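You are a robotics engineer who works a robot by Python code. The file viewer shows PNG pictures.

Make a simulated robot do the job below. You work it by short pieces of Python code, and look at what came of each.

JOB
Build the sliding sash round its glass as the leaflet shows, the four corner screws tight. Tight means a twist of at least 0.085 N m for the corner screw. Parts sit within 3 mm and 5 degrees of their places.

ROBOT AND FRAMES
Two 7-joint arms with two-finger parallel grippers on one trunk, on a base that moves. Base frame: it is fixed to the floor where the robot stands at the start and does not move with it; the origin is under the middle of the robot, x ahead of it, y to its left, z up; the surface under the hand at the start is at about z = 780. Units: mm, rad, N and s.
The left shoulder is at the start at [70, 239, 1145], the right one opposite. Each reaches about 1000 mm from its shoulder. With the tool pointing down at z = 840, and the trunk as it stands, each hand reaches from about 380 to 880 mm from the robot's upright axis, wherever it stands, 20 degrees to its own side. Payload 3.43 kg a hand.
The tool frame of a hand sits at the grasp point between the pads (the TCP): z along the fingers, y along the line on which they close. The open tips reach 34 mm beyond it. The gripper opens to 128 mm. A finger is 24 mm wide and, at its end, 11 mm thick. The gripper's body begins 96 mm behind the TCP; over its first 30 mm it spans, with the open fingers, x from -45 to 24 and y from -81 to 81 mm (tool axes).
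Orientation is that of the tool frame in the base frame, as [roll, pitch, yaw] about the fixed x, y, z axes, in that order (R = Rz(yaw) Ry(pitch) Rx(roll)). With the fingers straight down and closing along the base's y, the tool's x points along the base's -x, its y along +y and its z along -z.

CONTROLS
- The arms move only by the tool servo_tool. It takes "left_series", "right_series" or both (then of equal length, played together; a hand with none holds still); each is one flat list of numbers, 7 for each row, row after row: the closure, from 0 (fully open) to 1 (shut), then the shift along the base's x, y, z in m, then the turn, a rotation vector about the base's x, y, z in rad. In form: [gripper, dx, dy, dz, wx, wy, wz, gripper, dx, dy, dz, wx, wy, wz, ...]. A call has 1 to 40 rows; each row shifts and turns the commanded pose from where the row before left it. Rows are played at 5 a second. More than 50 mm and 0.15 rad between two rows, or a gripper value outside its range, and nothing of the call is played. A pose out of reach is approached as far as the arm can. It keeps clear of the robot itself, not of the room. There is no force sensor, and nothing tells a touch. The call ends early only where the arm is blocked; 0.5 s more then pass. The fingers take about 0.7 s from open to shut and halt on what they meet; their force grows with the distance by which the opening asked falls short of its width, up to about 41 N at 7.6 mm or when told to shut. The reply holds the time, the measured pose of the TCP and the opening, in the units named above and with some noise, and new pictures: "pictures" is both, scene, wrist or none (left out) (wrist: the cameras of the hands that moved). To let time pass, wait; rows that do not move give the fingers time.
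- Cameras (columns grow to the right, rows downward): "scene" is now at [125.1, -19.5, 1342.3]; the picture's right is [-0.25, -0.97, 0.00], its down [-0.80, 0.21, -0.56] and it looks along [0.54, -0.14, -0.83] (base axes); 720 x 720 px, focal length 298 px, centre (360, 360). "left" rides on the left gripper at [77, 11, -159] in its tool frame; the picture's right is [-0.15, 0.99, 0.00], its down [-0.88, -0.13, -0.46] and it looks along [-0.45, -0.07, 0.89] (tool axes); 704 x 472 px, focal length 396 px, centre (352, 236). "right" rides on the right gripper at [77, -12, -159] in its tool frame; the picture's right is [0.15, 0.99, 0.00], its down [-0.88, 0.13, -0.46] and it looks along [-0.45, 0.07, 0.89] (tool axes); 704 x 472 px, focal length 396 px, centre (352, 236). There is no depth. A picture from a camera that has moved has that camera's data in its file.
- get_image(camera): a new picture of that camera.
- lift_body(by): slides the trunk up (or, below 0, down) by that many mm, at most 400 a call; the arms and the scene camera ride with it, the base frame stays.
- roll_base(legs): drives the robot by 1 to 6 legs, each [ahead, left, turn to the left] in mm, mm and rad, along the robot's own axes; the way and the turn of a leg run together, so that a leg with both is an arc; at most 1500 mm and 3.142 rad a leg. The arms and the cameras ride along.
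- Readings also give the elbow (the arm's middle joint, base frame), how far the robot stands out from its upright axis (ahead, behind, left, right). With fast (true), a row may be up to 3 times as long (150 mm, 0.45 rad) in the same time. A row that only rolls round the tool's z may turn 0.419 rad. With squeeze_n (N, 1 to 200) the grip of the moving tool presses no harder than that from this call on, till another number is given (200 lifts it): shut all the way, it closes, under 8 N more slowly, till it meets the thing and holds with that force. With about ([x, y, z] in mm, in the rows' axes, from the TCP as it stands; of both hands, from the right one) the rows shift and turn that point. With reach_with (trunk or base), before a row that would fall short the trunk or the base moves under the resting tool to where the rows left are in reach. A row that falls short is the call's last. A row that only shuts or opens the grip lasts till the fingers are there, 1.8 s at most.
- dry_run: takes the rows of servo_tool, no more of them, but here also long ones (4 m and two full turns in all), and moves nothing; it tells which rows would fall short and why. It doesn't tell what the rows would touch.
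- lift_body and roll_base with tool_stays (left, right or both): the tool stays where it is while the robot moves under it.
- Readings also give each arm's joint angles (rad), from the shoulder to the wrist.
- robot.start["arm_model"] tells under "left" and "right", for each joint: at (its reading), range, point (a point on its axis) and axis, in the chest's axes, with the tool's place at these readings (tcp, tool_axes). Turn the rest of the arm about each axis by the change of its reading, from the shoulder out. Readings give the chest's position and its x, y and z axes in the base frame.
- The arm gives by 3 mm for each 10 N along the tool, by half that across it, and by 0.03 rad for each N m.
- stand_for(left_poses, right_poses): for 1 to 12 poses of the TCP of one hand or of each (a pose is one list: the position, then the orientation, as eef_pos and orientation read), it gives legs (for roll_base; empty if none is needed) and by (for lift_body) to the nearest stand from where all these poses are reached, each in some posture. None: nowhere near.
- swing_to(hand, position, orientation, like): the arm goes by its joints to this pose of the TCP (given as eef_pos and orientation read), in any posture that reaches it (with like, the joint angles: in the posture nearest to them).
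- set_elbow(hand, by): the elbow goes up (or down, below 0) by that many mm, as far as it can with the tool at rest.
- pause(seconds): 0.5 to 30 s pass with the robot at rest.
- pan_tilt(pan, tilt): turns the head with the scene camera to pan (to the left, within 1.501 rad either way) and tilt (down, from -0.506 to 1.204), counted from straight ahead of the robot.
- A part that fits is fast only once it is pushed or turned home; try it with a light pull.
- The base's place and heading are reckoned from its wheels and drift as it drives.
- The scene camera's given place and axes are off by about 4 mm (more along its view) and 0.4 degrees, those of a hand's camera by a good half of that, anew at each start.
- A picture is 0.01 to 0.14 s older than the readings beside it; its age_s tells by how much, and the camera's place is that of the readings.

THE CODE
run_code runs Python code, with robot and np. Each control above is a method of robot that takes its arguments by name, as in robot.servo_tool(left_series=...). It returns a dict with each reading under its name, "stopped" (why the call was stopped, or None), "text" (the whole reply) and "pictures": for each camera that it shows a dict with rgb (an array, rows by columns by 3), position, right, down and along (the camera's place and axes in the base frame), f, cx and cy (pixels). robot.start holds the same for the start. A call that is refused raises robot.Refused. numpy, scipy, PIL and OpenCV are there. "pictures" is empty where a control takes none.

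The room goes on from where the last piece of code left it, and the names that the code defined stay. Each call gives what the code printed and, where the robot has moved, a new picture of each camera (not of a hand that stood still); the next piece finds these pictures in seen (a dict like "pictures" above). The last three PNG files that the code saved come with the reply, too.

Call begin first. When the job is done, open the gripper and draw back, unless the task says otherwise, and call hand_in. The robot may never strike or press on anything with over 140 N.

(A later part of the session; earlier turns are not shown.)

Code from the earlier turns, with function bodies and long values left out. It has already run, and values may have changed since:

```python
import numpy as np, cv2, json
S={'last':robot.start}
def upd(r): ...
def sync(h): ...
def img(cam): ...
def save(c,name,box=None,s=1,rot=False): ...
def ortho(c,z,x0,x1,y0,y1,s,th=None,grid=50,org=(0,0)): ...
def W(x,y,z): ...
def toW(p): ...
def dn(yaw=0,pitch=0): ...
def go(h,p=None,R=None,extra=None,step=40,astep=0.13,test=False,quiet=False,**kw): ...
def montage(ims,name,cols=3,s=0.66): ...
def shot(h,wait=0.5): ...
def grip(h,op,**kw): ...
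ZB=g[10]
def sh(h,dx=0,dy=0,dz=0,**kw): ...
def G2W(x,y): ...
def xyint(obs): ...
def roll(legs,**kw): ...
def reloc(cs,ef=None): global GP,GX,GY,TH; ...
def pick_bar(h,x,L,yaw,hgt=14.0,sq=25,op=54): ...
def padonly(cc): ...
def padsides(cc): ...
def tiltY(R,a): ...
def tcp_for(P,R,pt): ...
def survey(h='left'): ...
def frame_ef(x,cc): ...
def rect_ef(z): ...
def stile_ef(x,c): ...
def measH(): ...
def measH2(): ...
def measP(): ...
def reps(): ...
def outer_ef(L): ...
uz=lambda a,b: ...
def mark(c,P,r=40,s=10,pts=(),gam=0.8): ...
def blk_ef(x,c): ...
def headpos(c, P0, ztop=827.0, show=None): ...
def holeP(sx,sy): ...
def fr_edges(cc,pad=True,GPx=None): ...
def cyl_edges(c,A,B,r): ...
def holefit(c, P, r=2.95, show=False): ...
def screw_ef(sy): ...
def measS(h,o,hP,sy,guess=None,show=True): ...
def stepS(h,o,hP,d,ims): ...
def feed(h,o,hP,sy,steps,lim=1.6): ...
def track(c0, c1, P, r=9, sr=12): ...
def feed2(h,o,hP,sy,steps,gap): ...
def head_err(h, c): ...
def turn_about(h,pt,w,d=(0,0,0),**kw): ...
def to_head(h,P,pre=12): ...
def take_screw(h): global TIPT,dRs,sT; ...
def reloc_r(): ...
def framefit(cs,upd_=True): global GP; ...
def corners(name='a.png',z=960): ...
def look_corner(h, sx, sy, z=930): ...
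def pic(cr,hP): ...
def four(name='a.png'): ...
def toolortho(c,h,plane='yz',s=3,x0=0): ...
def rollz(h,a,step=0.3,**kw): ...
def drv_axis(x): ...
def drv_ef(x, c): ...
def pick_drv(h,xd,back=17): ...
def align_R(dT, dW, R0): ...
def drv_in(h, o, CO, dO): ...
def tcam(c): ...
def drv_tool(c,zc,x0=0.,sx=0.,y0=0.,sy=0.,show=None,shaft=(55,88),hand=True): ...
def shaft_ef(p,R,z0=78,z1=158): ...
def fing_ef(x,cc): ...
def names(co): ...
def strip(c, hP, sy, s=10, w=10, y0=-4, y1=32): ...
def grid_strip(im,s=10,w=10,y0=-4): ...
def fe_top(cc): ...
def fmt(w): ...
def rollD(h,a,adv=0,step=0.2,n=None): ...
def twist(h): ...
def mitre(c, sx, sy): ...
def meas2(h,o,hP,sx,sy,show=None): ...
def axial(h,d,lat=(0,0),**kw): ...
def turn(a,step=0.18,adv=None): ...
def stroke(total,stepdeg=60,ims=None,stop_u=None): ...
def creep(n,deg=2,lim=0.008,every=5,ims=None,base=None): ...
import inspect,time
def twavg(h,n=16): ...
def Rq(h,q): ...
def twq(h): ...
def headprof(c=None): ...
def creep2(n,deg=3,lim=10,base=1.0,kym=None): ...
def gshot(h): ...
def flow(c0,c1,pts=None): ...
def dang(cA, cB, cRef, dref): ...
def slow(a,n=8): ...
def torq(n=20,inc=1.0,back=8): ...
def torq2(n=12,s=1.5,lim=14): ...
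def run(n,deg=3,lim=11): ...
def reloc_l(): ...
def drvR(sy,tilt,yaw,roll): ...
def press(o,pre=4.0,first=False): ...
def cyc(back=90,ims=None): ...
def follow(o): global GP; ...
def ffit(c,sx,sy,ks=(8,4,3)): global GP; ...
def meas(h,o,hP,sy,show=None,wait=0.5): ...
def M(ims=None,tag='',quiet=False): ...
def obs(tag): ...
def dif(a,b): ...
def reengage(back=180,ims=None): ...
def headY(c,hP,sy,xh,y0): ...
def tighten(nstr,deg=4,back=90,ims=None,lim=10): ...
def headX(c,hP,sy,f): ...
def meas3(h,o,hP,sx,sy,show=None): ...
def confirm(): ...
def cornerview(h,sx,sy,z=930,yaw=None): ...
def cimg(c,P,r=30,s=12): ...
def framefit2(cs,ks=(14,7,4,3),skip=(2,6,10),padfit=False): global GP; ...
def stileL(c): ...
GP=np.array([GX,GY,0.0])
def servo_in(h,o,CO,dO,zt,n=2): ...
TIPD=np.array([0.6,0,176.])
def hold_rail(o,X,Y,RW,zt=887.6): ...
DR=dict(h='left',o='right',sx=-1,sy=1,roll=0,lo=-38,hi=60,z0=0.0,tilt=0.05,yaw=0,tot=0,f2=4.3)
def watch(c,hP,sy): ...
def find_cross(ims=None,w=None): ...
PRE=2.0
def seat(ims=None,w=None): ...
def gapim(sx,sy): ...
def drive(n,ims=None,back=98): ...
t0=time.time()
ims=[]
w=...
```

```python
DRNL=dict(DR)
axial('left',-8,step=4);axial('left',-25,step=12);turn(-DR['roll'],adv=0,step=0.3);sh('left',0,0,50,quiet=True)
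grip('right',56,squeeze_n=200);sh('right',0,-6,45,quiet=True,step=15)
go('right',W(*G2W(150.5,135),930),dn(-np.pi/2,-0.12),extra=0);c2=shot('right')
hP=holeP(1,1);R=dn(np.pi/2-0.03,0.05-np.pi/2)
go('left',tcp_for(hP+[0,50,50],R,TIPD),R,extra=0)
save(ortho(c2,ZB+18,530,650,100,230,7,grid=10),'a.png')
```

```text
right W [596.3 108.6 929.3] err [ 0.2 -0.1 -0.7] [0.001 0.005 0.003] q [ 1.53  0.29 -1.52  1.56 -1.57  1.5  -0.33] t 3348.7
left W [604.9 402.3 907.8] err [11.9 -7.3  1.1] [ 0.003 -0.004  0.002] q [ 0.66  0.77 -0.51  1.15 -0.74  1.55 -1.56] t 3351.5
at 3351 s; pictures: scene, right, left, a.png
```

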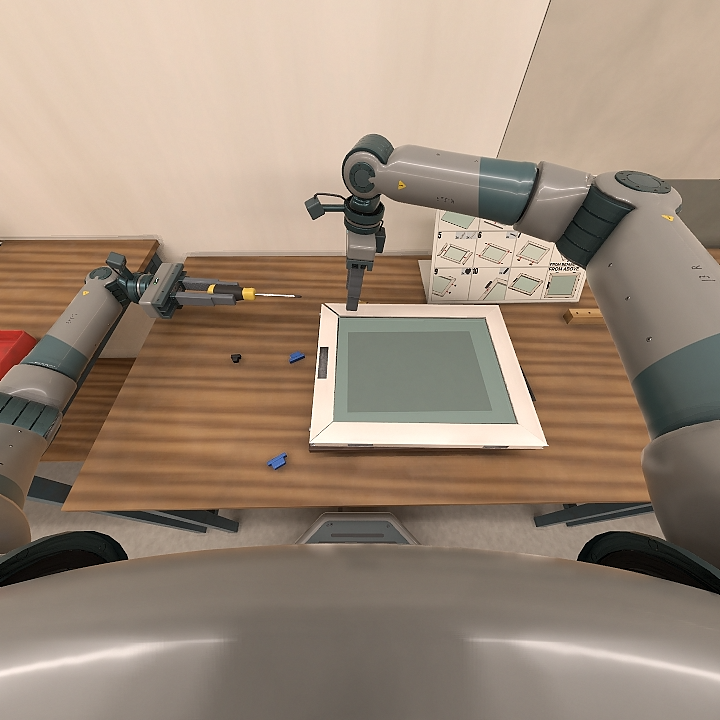

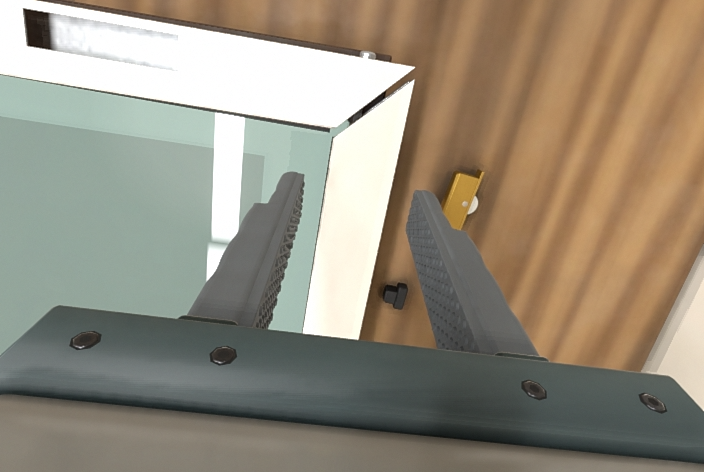

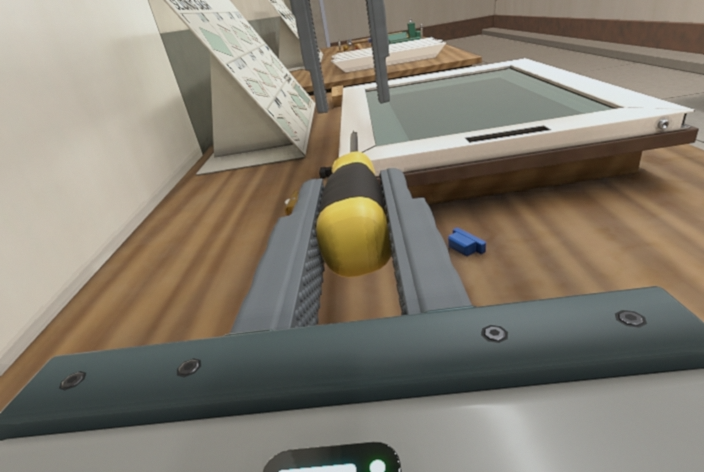

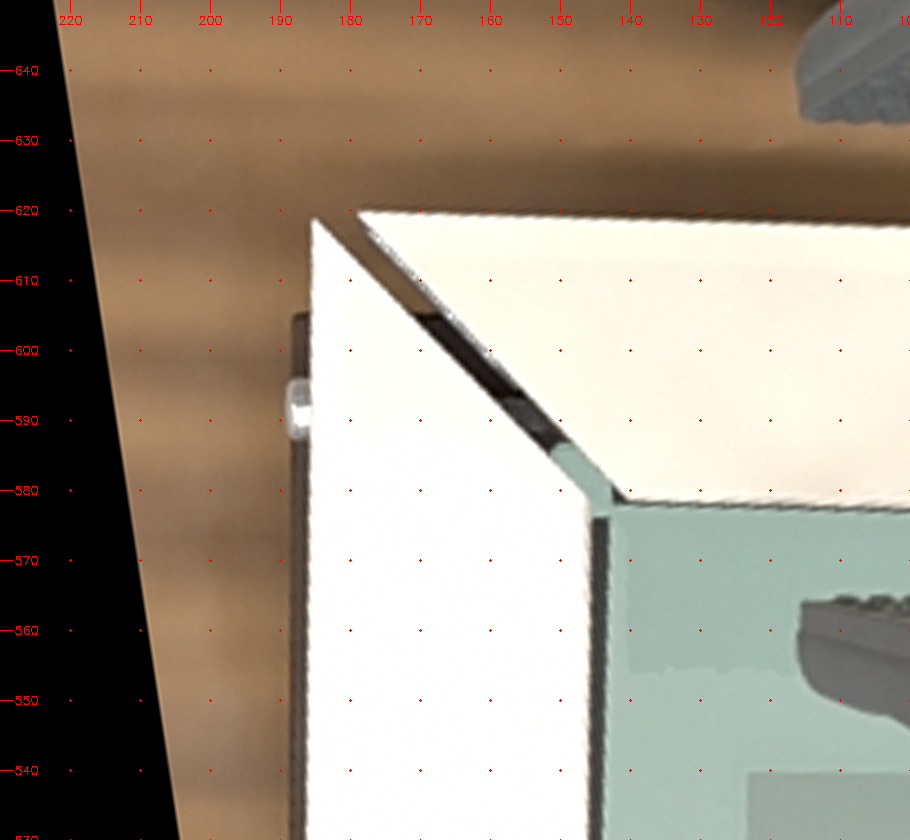

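```python
sync('left');RW=dn(-np.pi/2-0.025,-0.12)
hold_rail('right',598.5,129.5,RW,zt=888.2);grip('right',0,squeeze_n=35)
DR=dict(h='left',o='right',sx=1,sy=1,roll=0,lo=-38,hi=60,z0=-0.4,x0=0.3,tilt=0.05,yaw=0,tot=0,f2=3.6)
GP[2]=-0.017;GP[:2]+=np.array([591.7,185.8])-G2W(141,209.9)
c=shot('right',0);print(ffit(c,1,1),GP)
hP=holeP(1,1);R=dn(np.pi/2-0.025,0.05-np.pi/2)
go('left',tcp_for(hP+[0.7,24,15],R,TIPD),R,extra=0,quiet=True,step=15)
go('left',tcp_for(hP+[0,15,0.8],R,TIPD),R,extra=0,step=6)
ims=[];w=M(ims);turn(-38,adv=0,step=0.3);w=M(ims)
axial('left',-w['depth']-2.0,lat=(0.8*(w['xh']-w['xb']),0.7*(0.0-w['hz'])),step=3);w=M(ims)
montage(ims,'a.png',cols=3,s=1.2)
```

```text
[599.1479 129.672  887.4   ]
open 39.9 [599.3309 130.2256 887.1   ] [ 2.2  0.8 -1.4]
True [447.1522 -22.4577  -0.0076]
left W [595.4 376.6 858.6] err [ 1.3 -0.6  1.1] [ 0.001 -0.002  0.001] q [ 0.59  0.73 -0.52  1.16 -0.76  1.5  -1.63] t 3363.3
 0 xb 1.76 tip 13.41 xh 2.30 f2 4.20 ly -0.60 hz -0.75 gy -5.87 yaw -5.55 depth -9.22 1.8
 -38 xb 0.20 tip 13.85 xh -0.10 f2 4.40 ly -0.90 hz 0.44 gy -6.79 yaw -8.40 depth -9.45 -3.0
 -38 xb -0.24 tip 6.13 xh 0.40 f2 4.27 ly 1.40 hz 0.20 gy -6.82 yaw -5.48 depth -1.87 -0.0
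at 3369 s; pictures: scene, right, left, a.png
```

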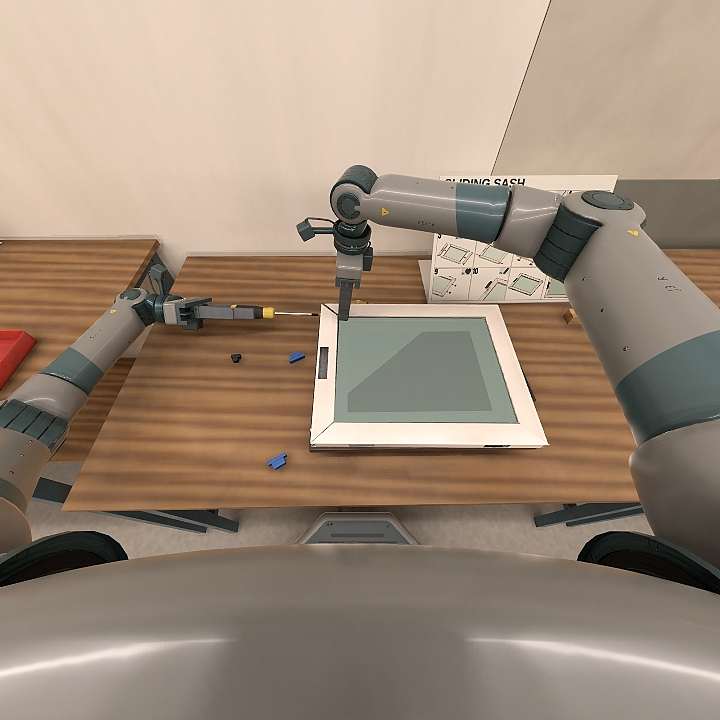

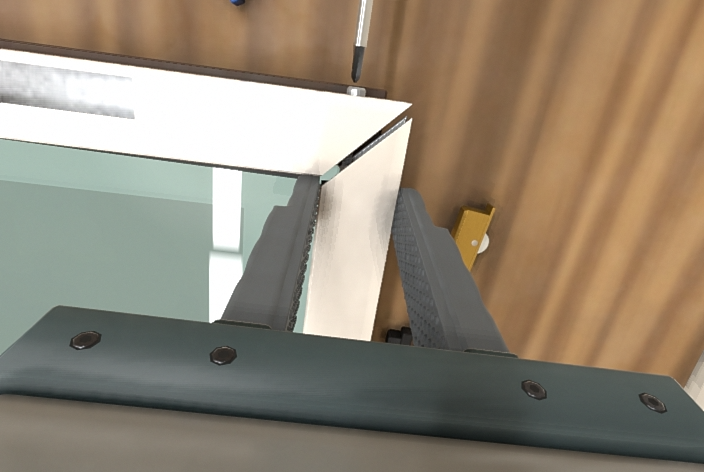

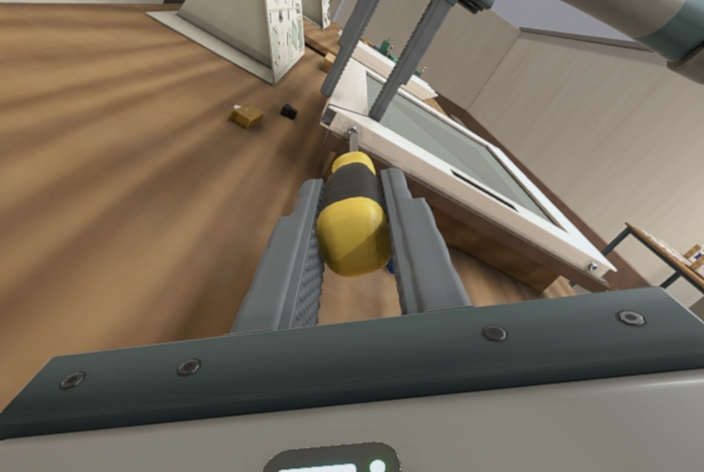

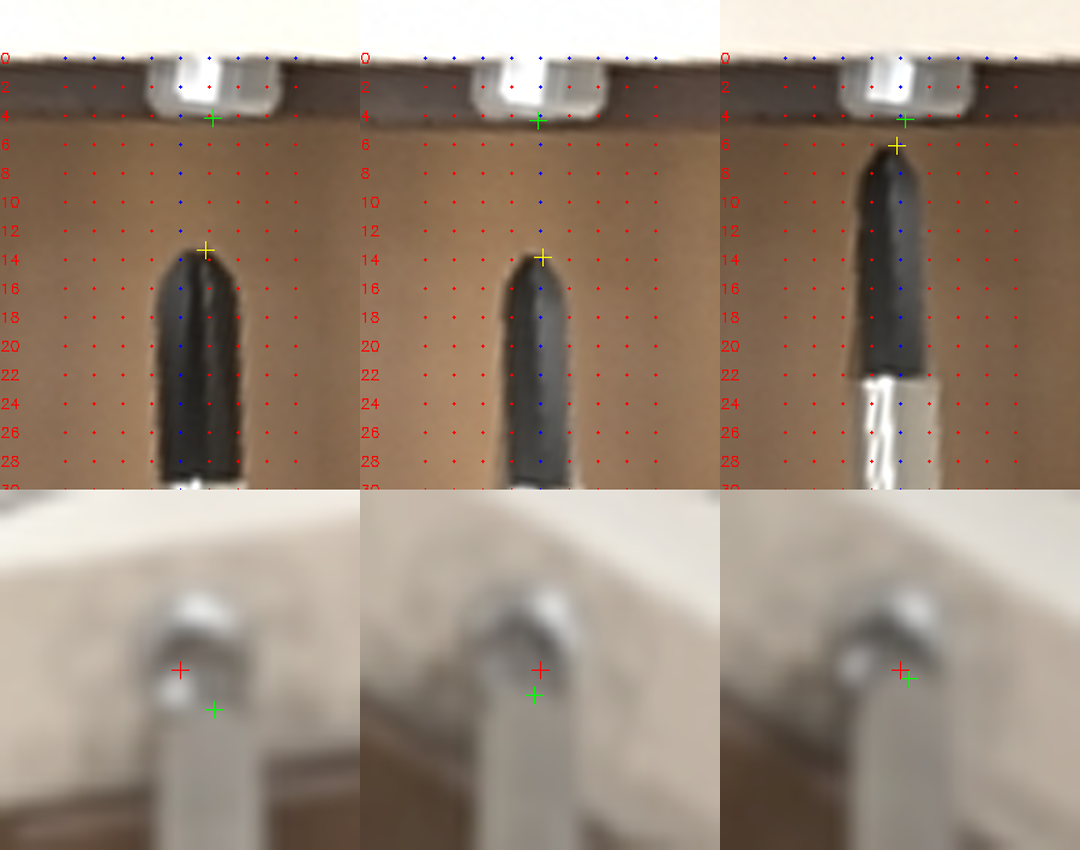

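```python
DR['x0']=0.4
axial('left',0.5,lat=(0.9,-0.4));w=M()
ims=[];w=find_cross(ims,w);montage(ims[-10:],'b.png',cols=5,s=1)
assert w['depth']>3.1
t0=time.time();ims=[]
try: w=drive(8,ims)
finally: print(time.time()-t0,DR['tot']);montage(ims,'a.png',cols=4,s=1)
```

```text
-38 xb 0.95 tip 5.39 xh 0.20 f2 4.36 ly -0.40 hz 0.04 gy -6.94 yaw -5.05 depth -1.04 -0.0
 -38 xb 0.38 tip 1.82 xh -0.30 f2 4.42 ly 1.70 hz -0.69 gy -7.63 yaw -7.39 depth 2.60 -0.2
 -28 xb 0.40 tip 1.95 xh -0.30 f2 4.43 ly 1.60 hz -1.31 gy -7.14 yaw -8.42 depth 2.48 -2.3
 -18 xb 0.77 tip 1.94 xh 0.30 f2 4.25 ly 1.30 hz -1.52 gy -7.75 yaw -6.22 depth 2.31 -6.6
 -8 xb 0.65 tip 2.01 xh 0.00 f2 4.36 ly 1.90 hz -1.34 gy -7.37 yaw -5.10 depth 2.35 0.3
 2 xb 2.60 tip 0.84 xh 2.00 f2 4.22 ly 2.10 hz -1.38 gy -7.05 yaw -1.96 depth 3.38 -1.8
turn 60 xb 0.83 tip 0.96 xh 0.30 f2 4.38 ly 0.70 hz -1.79 gy -7.23 yaw -4.09 depth 3.41 -2.3
 in  -38 xb -0.85 tip 0.90 xh -1.50 f2 4.36 ly 0.60 hz -0.80 gy -6.89 yaw -5.18 depth 3.45 0.8
turn 60 xb -0.88 tip 0.86 xh -1.60 f2 4.27 ly -0.10 hz -1.92 gy -7.02 yaw -10.14 depth 3.41 -3.0
 in  -38 xb -0.34 tip 1.18 xh -0.80 f2 4.63 ly 0.40 hz -0.69 gy -7.24 yaw -5.76 depth 3.44 -2.8
turn 60 xb 0.06 tip 1.14 xh -0.60 f2 4.44 ly -0.00 hz -1.74 gy -7.39 yaw -6.35 depth 3.30 -2.2
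 in  -38 xb 0.37 tip 0.82 xh -0.20 f2 4.29 ly 1.10 hz -0.79 gy -6.17 yaw -6.72 depth 3.48 -3.5
turn 60 xb 0.11 tip 0.84 xh -0.60 f2 4.32 ly 0.00 hz -1.48 gy -6.12 yaw -9.67 depth 3.48 -1.3
 in  -38 xb -0.50 tip 0.73 xh -1.20 f2 4.14 ly -0.40 hz -0.89 gy -7.56 yaw -8.69 depth 3.41 -1.0
turn 60 xb 0.53 tip 0.61 xh -0.10 f2 3.96 ly -0.30 hz -1.84 gy -7.87 yaw -10.90 depth 3.35 0.6
 in  -38 xb 0.48 tip 0.68 xh -0.10 f2 4.11 ly -0.50 hz -0.68 gy -5.64 yaw -7.13 depth 3.44 -1.7
turn 60 xb 1.01 tip 0.25 xh 0.30 f2 3.63 ly -1.20 hz -1.88 gy -6.79 yaw -9.83 depth 3.38 -0.4
 in  -38 xb 0.29 tip 0.22 xh -0.30 f2 3.64 ly -1.20 hz -0.75 gy -6.20 yaw -8.41 depth 3.42 -1.2
turn 60 xb 0.58 tip 0.22 xh 0.00 f2 3.61 ly -1.60 hz -1.85 gy -7.29 yaw -7.24 depth 3.39 -1.5
 in  -38 xb 0.18 tip 0.43 xh -0.50 f2 3.82 ly -1.00 hz -0.67 gy -6.82 yaw -7.59 depth 3.40 -0.8
turn 60 xb 1.17 tip 0.39 xh 0.60 f2 3.79 ly -1.50 hz -1.89 gy -7.36 yaw -6.73 depth 3.40 -3.3
446.0515022277832 688
at 3465 s; pictures: scene, left, b.png, a.png
```

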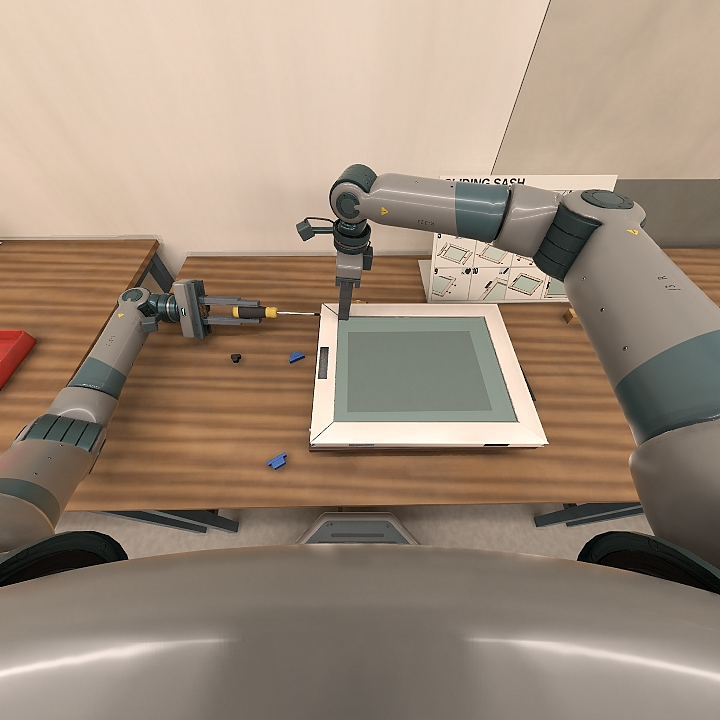

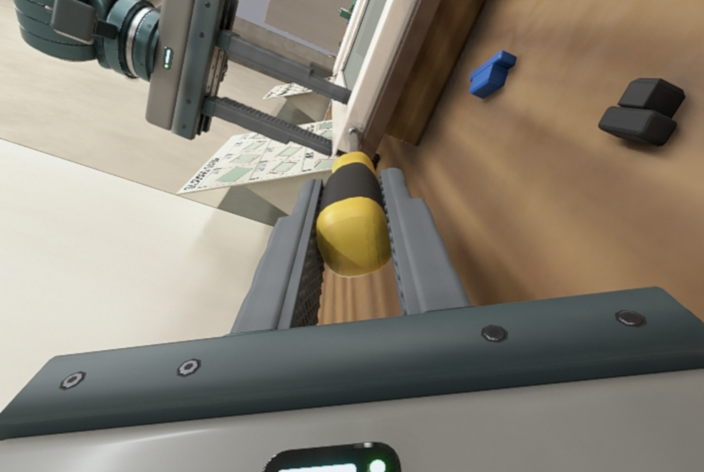

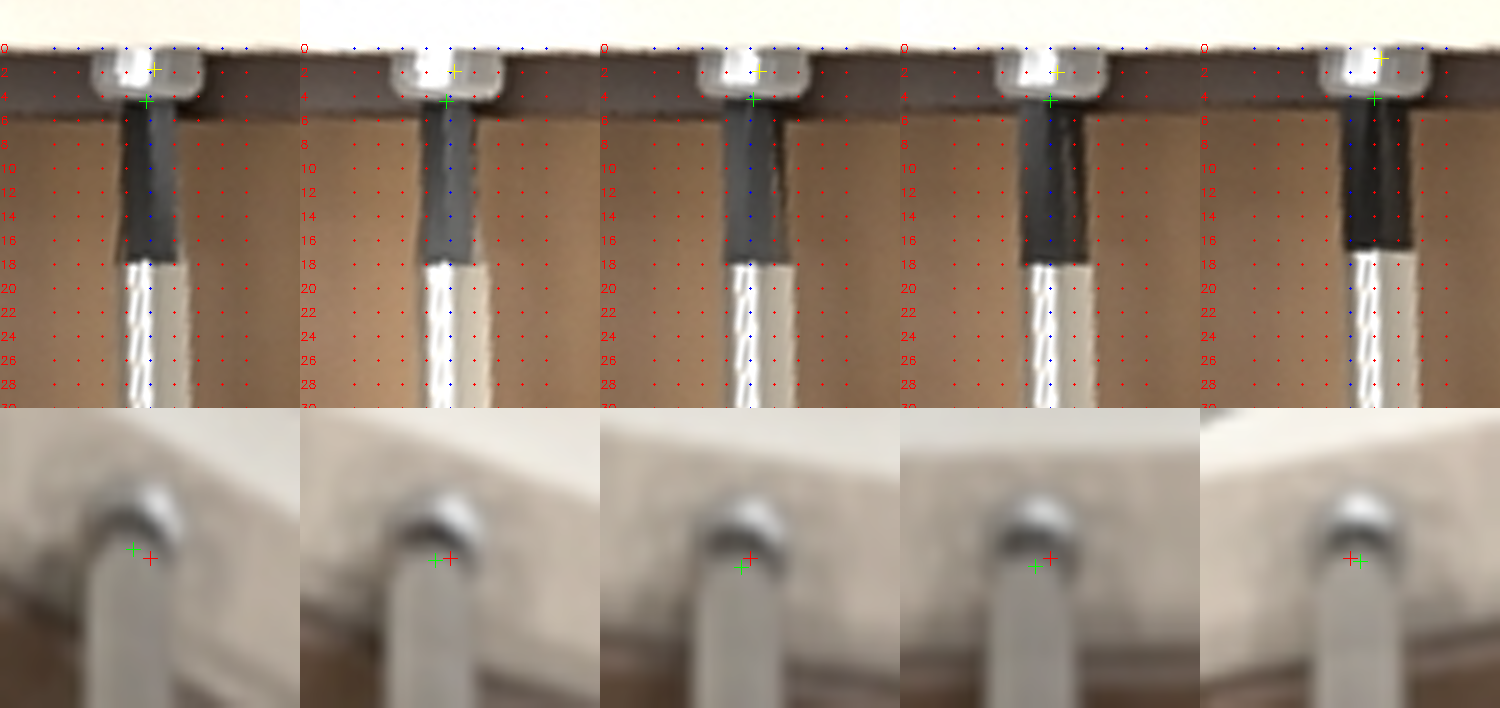

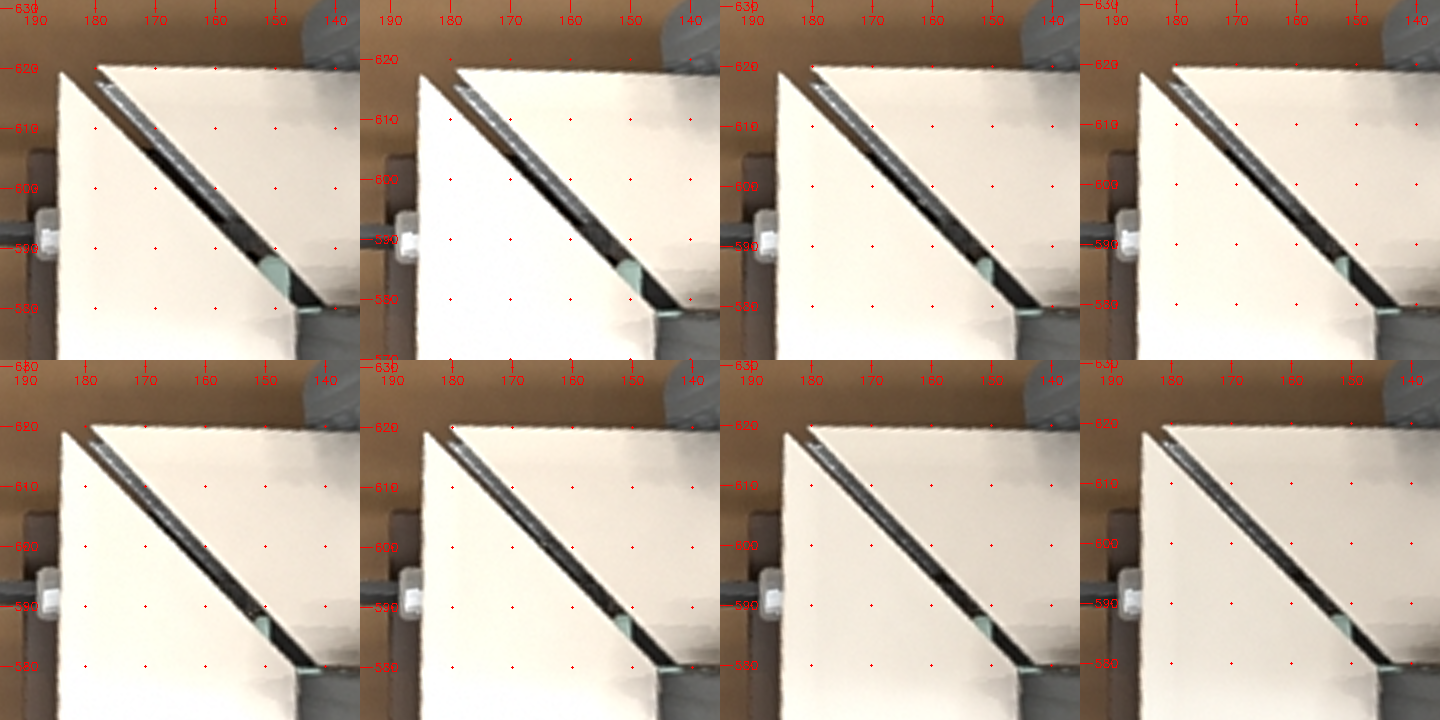

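```python
print(toW(S['last']['left_elbow']),S['last']['left_joint angles'],toW(S['last']['right_elbow']),S['last']['chest position'],S['last']['chest axes'],S['last']['robot x, y, heading'])
```

```text
[260.9822 588.4723 885.    ] [0.541, 0.628, -0.33, 1.173, -0.923, 1.562, -2.588] [ 459.0721 -207.871  1132.3   ] [2.5, 114.3, 1173.4] [[0.9713, -0.2378, -0.0044], [0.2378, 0.9713, -0.0013], [0.0046, 0.0002, 1.0]] [-1.2, 110.9, -0.242]
at 3465 s; pictures: none, as the robot has not moved
```

```python
axial('left',-12,step=4);turn(-98,adv=0,step=0.3)
r=upd(robot.set_elbow(hand='left',by=120));print(toW(r['left_elbow']),r['left_joint angles']);sync('left')
DR.update(hi=10,lo=-88)
def drive(n,ims=None,back=98):
    for i in range(n):
        r0=DR['roll']
        if DR['roll']>DR['hi']-1: w=reengage(back);r0=DR['roll']+8
        a=DR['hi']-DR['roll'];w=stroke(a,stepdeg=100);DR['tot']+=DR['hi']-r0
        if ims is not None: ims.append(gapim(DR['sx'],DR['sy']))
        assert w['depth']>2.8
        el=toW(S['last'][DR['h']+'_elbow']);assert el[2]>920,el
    return w
w=M();w=seat(None,w);DR['tot']-=8
t0=time.time();ims=[]
try: w=drive(6,ims)
finally: print(time.time()-t0,DR['tot'],toW(S['last']['left_elbow']));montage(ims,'a.png',cols=3,s=1)
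```

```text
[ 310.5858  662.3511 1047.    ] [1.133, 0.911, -1.688, 1.155, 0.023, 1.307, -1.447]
 -38 xb 1.90 tip 9.96 xh 0.30 f2 3.77 ly -0.00 hz -0.44 gy -6.38 yaw -6.77 depth -6.19 0.1
 in  -38 xb -0.37 tip 0.07 xh -1.10 f2 3.46 ly 1.30 hz -0.66 gy -7.38 yaw -8.78 depth 3.40 0.0
turn 10 xb 0.95 tip 0.66 xh 0.30 f2 4.06 ly 0.10 hz -1.94 gy -7.87 yaw -10.47 depth 3.40 -6.0
 in  -88 xb 0.51 tip 0.18 xh -0.20 f2 3.64 ly 0.50 hz -0.14 gy -6.67 yaw -7.21 depth 3.46 -4.0
turn 10 xb -0.17 tip 0.28 xh -0.90 f2 3.71 ly -0.10 hz -2.14 gy -8.07 yaw -9.33 depth 3.43 -1.4
 in  -88 xb 0.64 tip 0.31 xh 0.00 f2 3.77 ly -0.40 hz -0.08 gy -5.81 yaw -9.46 depth 3.47 -4.1
turn 10 xb 0.38 tip 0.59 xh -0.30 f2 4.00 ly -0.70 hz -2.01 gy -7.70 yaw -12.66 depth 3.41 1.5
 in  -88 xb 0.53 tip 0.22 xh -0.10 f2 3.64 ly -0.20 hz -0.03 gy -6.44 yaw -9.35 depth 3.42 -2.1
turn 10 xb 0.45 tip 0.55 xh -0.10 f2 3.95 ly -1.50 hz -2.05 gy -7.27 yaw -10.81 depth 3.39 3.5
 in  -88 xb 0.28 tip 0.15 xh -0.20 f2 3.50 ly 0.10 hz 0.01 gy -5.82 yaw -12.89 depth 3.35 -2.1
turn 10 xb -1.26 tip 0.26 xh -1.70 f2 3.79 ly -1.10 hz -2.11 gy -5.52 yaw -16.82 depth 3.53 -1.9
 in  -88 xb 0.01 tip 0.45 xh -0.30 f2 3.92 ly -1.20 hz 0.02 gy -5.99 yaw -22.02 depth 3.47 1.5
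turn 10 xb 0.31 tip 0.15 xh -0.40 f2 3.57 ly -2.70 hz -2.07 gy -6.14 yaw -21.48 depth 3.42 3.2
288.0903334617615 1178 [ 300.7076  661.1553 1022.2   ]
at 3535 s; pictures: scene, left, a.png
```

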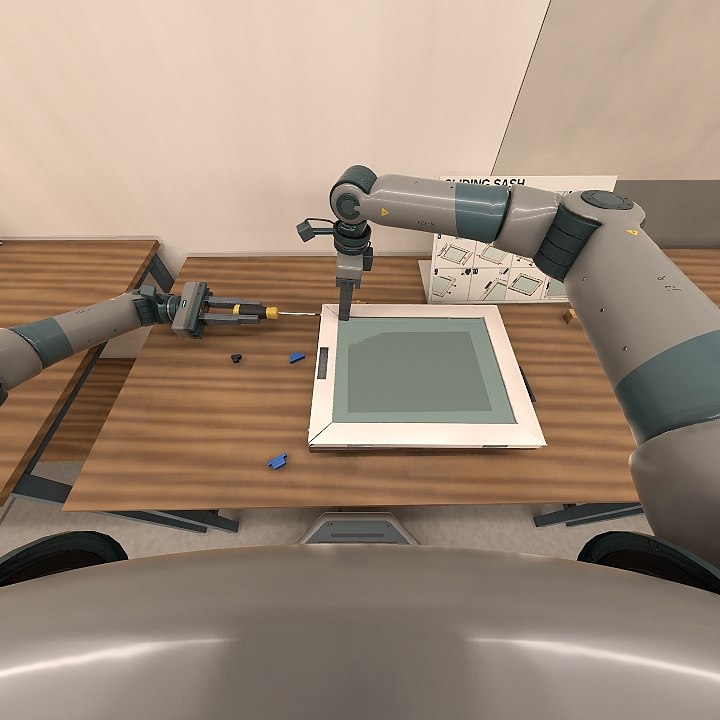

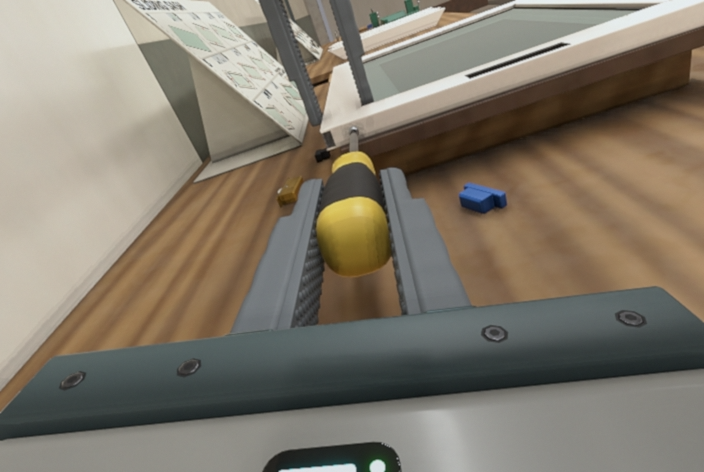

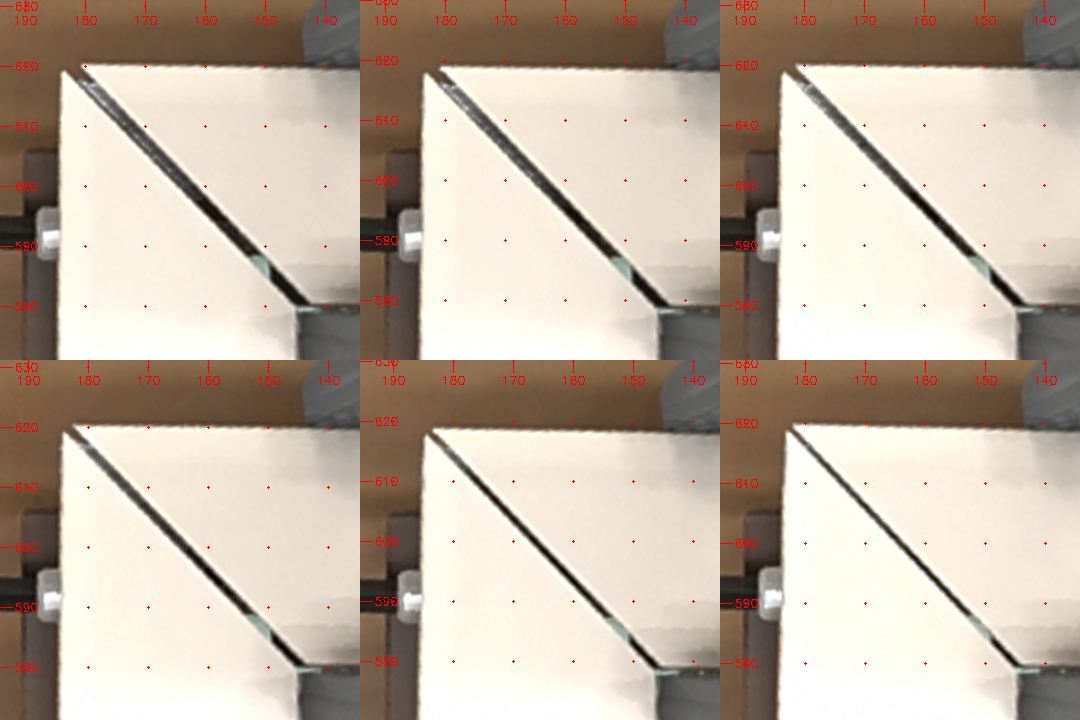

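```python
TIPD=np.array([2.3,0,176.]);DR['z0']=-0.2
ims=[];w=M(ims);w=drive(1)
def tighten(nstr,deg=4,back=98,ims=None,lim=9):
    h=DR['h']
    for s_ in range(nstr):
        if DR['roll']+0.5>DR['hi']:
            w=reengage(back);DR['tot']-=8
        L=[];op=S['last'][h+'_opening'];st=False;t_in=twist(h)[2]*1000
        while DR['roll']<DR['hi']-0.01:
            a=min(deg,DR['hi']-DR['roll']);turn(a,adv=0);DR['tot']+=a;L.append(twist(h)[2]*1000)
            ref=np.median(L[-9:-1]) if len(L)>3 else t_in-3
            if ref-L[-1]>lim or S['last'][h+'_opening']>op+0.15: st=True;break
        print('   ',DR['tot'],np.round(L).astype(int).tolist(),S['last'][h+'_opening']);w=M(ims,' end')
        if st: print('STALL?');return True
        assert w['depth']>2.8
    return False
t0=time.time();st=tighten(5,ims=ims);print(time.time()-t0);montage(ims,'a.png',cols=6,s=0.9);save(gapim(1,1),'b.png',s=2)
```

```text
10 xb 0.30 tip 0.15 xh -0.30 f2 3.62 ly -2.60 hz -0.23 gy -6.58 yaw -21.26 depth 3.47 -2.8
 in  -88 xb -0.26 tip 0.85 xh -0.70 f2 4.17 ly -0.70 hz 0.37 gy -4.75 yaw -24.30 depth 3.31 0.5
turn 10 xb -0.03 tip 0.78 xh -0.70 f2 4.09 ly -1.60 hz 0.21 gy -4.79 yaw -26.51 depth 3.31 3.5
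 in  -88 xb 0.73 tip -0.07 xh 0.30 f2 3.55 ly -1.20 hz 0.10 gy -3.87 yaw -23.47 depth 3.62 -0.4
    1358 [1, -5, -6, -3, -5, 1, -1, -4, -4, -1, -2, -1, -1, -1, -2, -1, -6, -2, -2, -4, -7, 3, 1, -1, -5] 28.2
 end 10 xb -0.84 tip 0.53 xh -1.50 f2 3.98 ly -2.40 hz 0.07 gy -5.07 yaw -25.26 depth 3.45 -1.3
 in  -88 xb 0.64 tip 0.43 xh 0.30 f2 3.96 ly 0.10 hz 0.07 gy -4.42 yaw -24.22 depth 3.53 4.5
    1448 [3, 2, -1, 1, -3, -5, 3, -4, -2, -2, -5, 3, 1, -2, -3, 1, 2, -2, -5, 0, 0, 0, -4, 1, -3] 28.2
 end 10 xb 0.19 tip 0.09 xh -0.50 f2 3.49 ly 0.50 hz 0.26 gy -4.13 yaw -27.55 depth 3.40 -1.3
 in  -88 xb 0.77 tip 0.30 xh 0.20 f2 3.76 ly 1.30 hz -0.11 gy -3.11 yaw -33.67 depth 3.46 -0.3
    1472 [-1, -5, -1, -4, -2, 0, -7, -23] 28.2
 end -56 xb 0.83 tip 0.55 xh 0.30 f2 3.90 ly 0.30 hz 1.11 gy -3.44 yaw -38.18 depth 3.36 -21.4
STALL?
289.67744874954224
at 3614 s; pictures: scene, left, a.png, b.png
```

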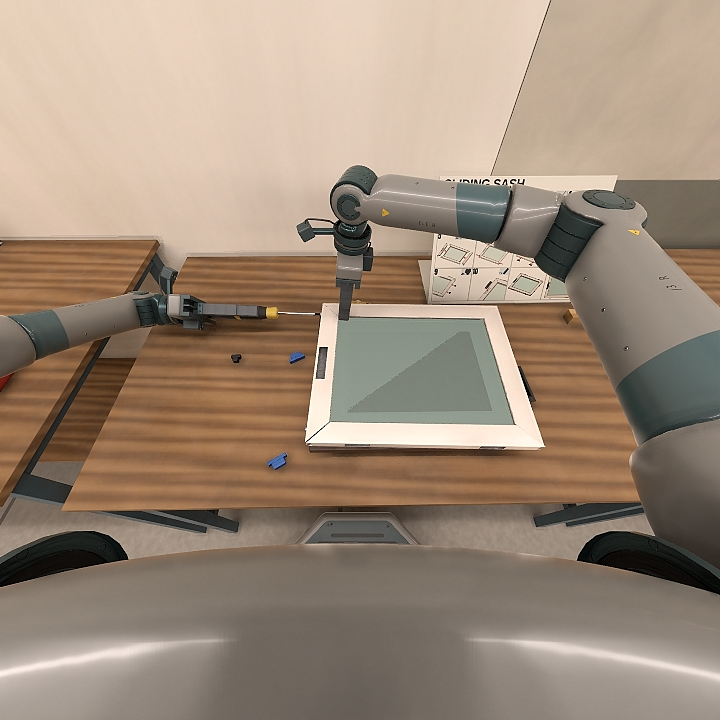

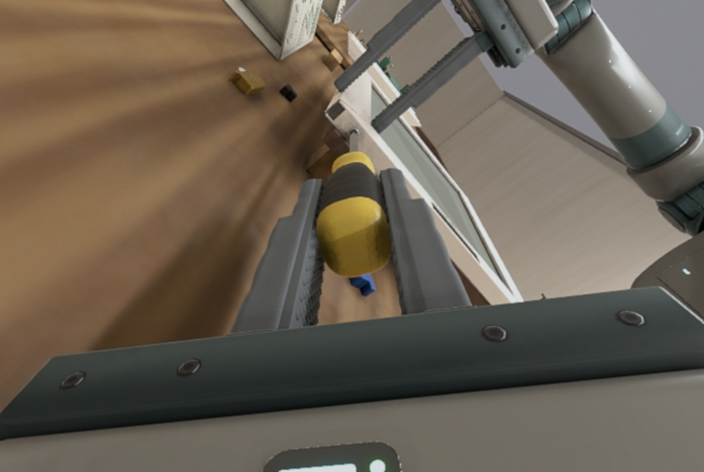

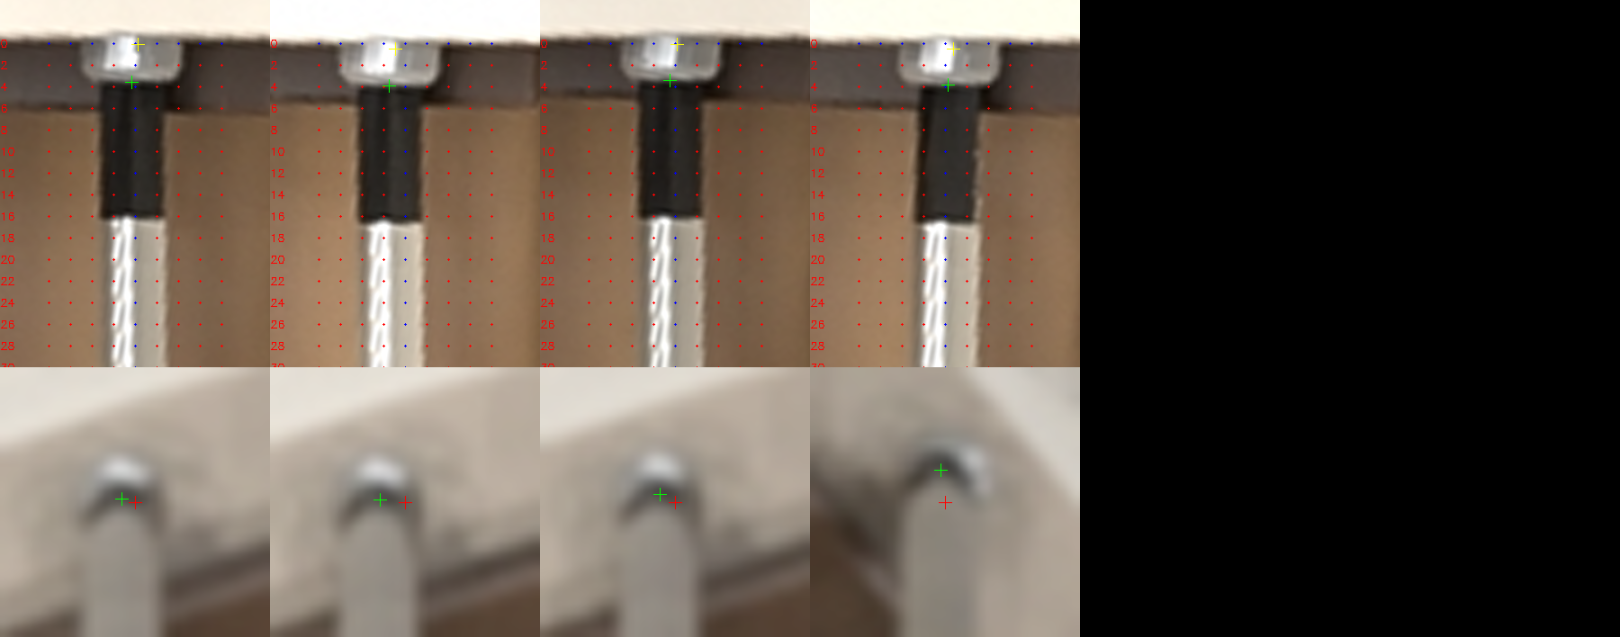

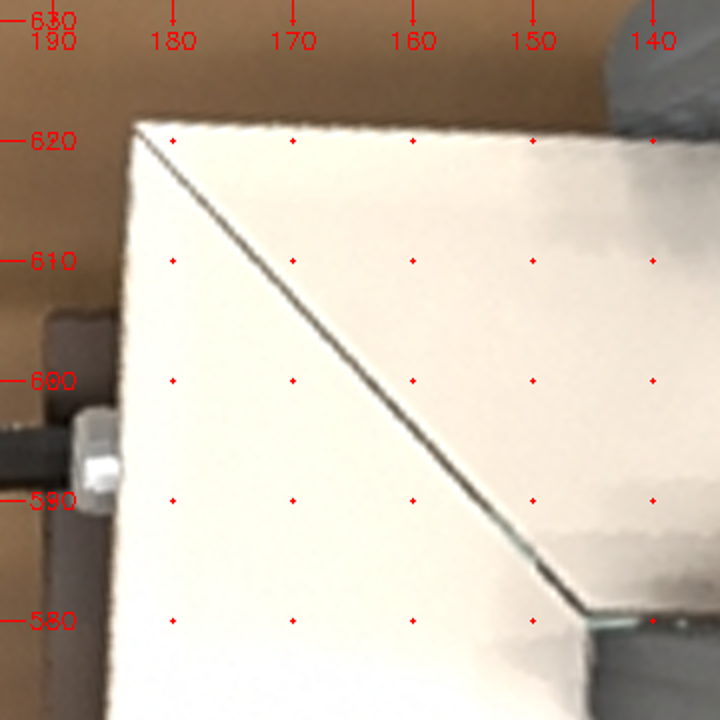

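```python
kym=[]
def confirm(seq=(-8,2,2,2,2,-6)):
    h=DR['h'];out=[]
    for a in seq:
        turn(a,adv=0);out.append((DR['roll'],round(twist(h)[2]*1000),S['last'][h+'_opening']))
    print(out)
confirm();DRFL=dict(DR);GPFL=GP.copy()
axial('left',-8,step=4);axial('left',-25,step=12);turn(-DR['roll'],adv=0,step=0.3);sh('left',0,0,50,quiet=True);sync('left')
grip('right',56,squeeze_n=200);sh('right',0,-6,45,quiet=True,step=15)
go('right',W(*G2W(-150.5,135),930),dn(-np.pi/2,-0.12),extra=0);c2=shot('right')
hP=holeP(-1,1);R=dn(np.pi/2-0.03,0.05-np.pi/2)
go('left',tcp_for(hP+[0,50,50],R,TIPD),R,extra=0);print(toW(S['last']['left_elbow']))
save(ortho(c2,ZB+18,255,375,100,230,7,grid=10),'a.png')
```

```text
[(-64, 3, 28.2), (-62, 0, 28.2), (-60, -3, 28.2), (-58, -13, 28.2), (-56, -18, 28.2), (-62, 7, 28.2)]
right W [299.9 121.3 927.9] err [ 0.6  0.5 -2.1] [-0.003 -0.002  0.   ] q [ 1.5   0.23 -1.57  2.43 -1.7   1.52  0.61] t 3630.5
left W [317.2 419.5 905.8] err [ 0.3 -1.6  0.8] [ 0.002 -0.001 -0.   ] q [ 0.77  1.52 -1.52  1.97 -0.05  1.1  -2.31] t 3633.2
[  93.1629  778.2856 1138.    ]
at 3633 s; pictures: scene, right, left, a.png
```

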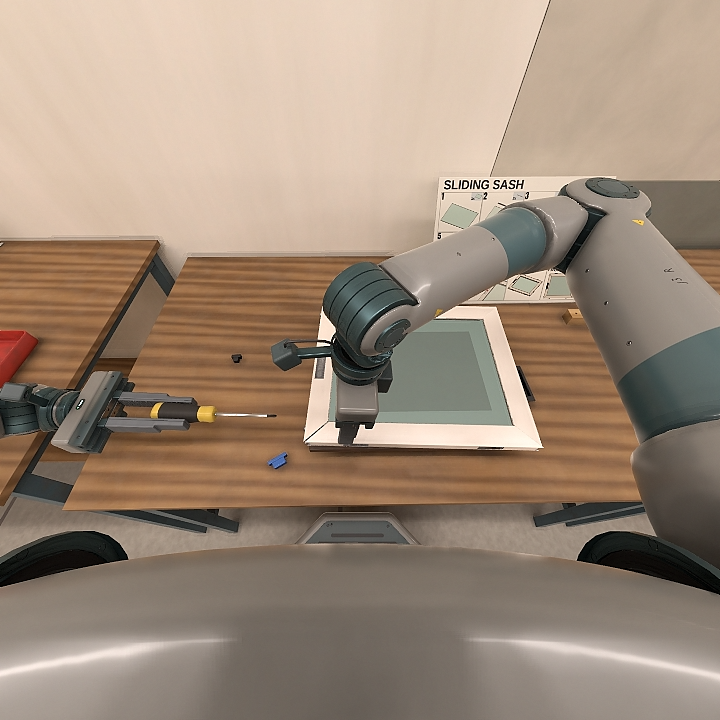

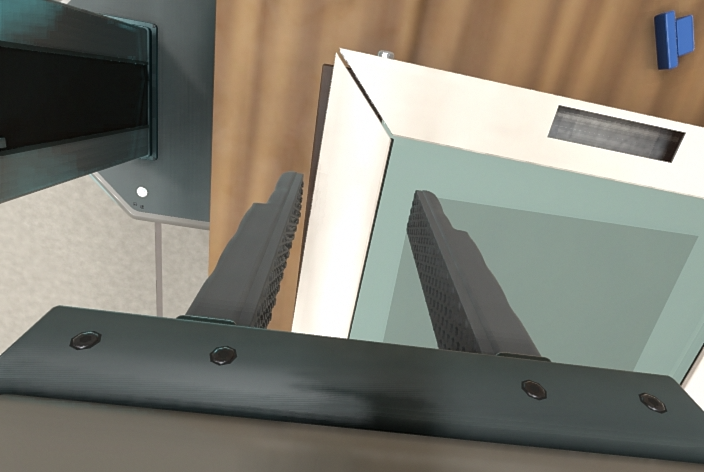

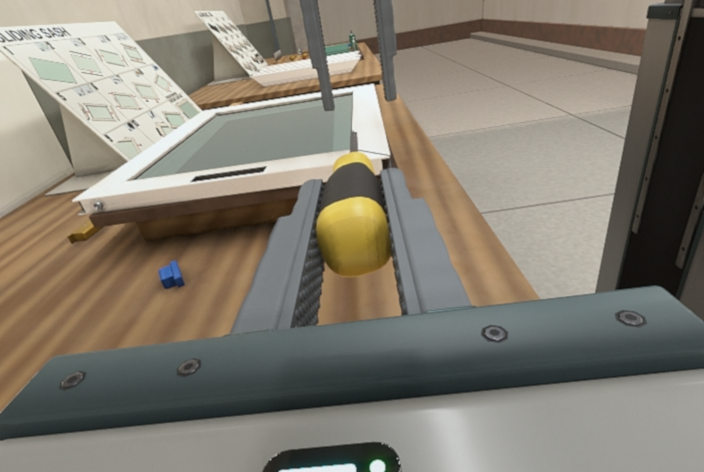

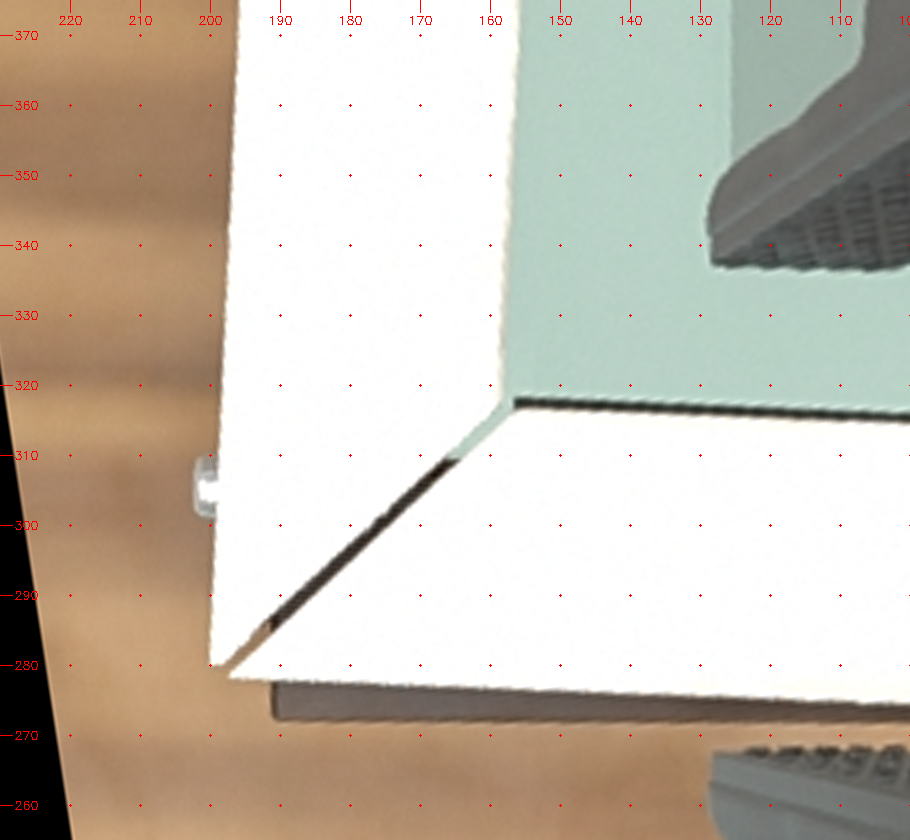

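```python
RW=dn(-np.pi/2-0.04,-0.12)
hold_rail('right',296.5,141.5,RW,zt=888.4);grip('right',0,squeeze_n=35)
DR=dict(DRNL);DR.update(roll=0,hi=10,lo=-88,z0=-0.2,x0=0.3)
GP[2]=-0.04;GP[:2]+=np.array([305.5,199.0])-G2W(-141,209.9)
c=shot('right',0);print(ffit(c,-1,1),GP)
hP=holeP(-1,1);R=dn(np.pi/2-0.04,0.05-np.pi/2)
go('left',tcp_for(hP+[0.7,24,15],R,TIPD),R,extra=0,quiet=True,step=15)
go('left',tcp_for(hP+[0,15,0.8],R,TIPD),R,extra=0,step=6)
ims=[];w=M(ims);turn(-38,adv=0,step=0.3);w=M(ims)
axial('left',-w['depth']-1.5,lat=(0.8*(w['xh']-w['xb']+0.3),0.7*(0.0-w['hz'])),step=3);w=M(ims)
w=find_cross(ims,w)
montage(ims,'a.png',cols=5,s=1)
```

```text
[295.921  143.0903 887.7   ]
open 39.6 [296.0965 142.3098 888.4   ] [ 1.7  1.2 -1. ]
True [437.9935 -16.5241  -0.0516]
left W [314.1 391.  856.8] err [-1.  -0.1  1. ] [ 0.002 -0.001  0.001] q [ 0.7   1.42 -1.55  1.93 -0.06  1.03 -2.39] t 3643.7
 0 xb -1.05 tip 13.94 xh -1.40 f2 3.50 ly -0.30 hz 1.00 gy -1.11 yaw -53.13 depth -10.44 0.2
 -38 xb -1.23 tip 13.93 xh -0.60 f2 3.56 ly 0.50 hz 1.96 gy -1.21 yaw -54.22 depth -10.37 4.9
 -38 xb -0.43 tip 5.16 xh -0.20 f2 3.50 ly -0.00 hz -0.22 gy -1.30 yaw -54.59 depth -1.67 4.9
 -38 xb -0.76 tip 1.05 xh -0.90 f2 3.58 ly 2.00 hz 1.22 gy -1.96 yaw -52.47 depth 2.53 4.7
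 -28 xb -0.04 tip 0.23 xh -0.30 f2 3.56 ly 0.90 hz 0.99 gy -1.96 yaw -53.81 depth 3.33 1.8
at 3651 s; pictures: scene, right, left, a.png
```

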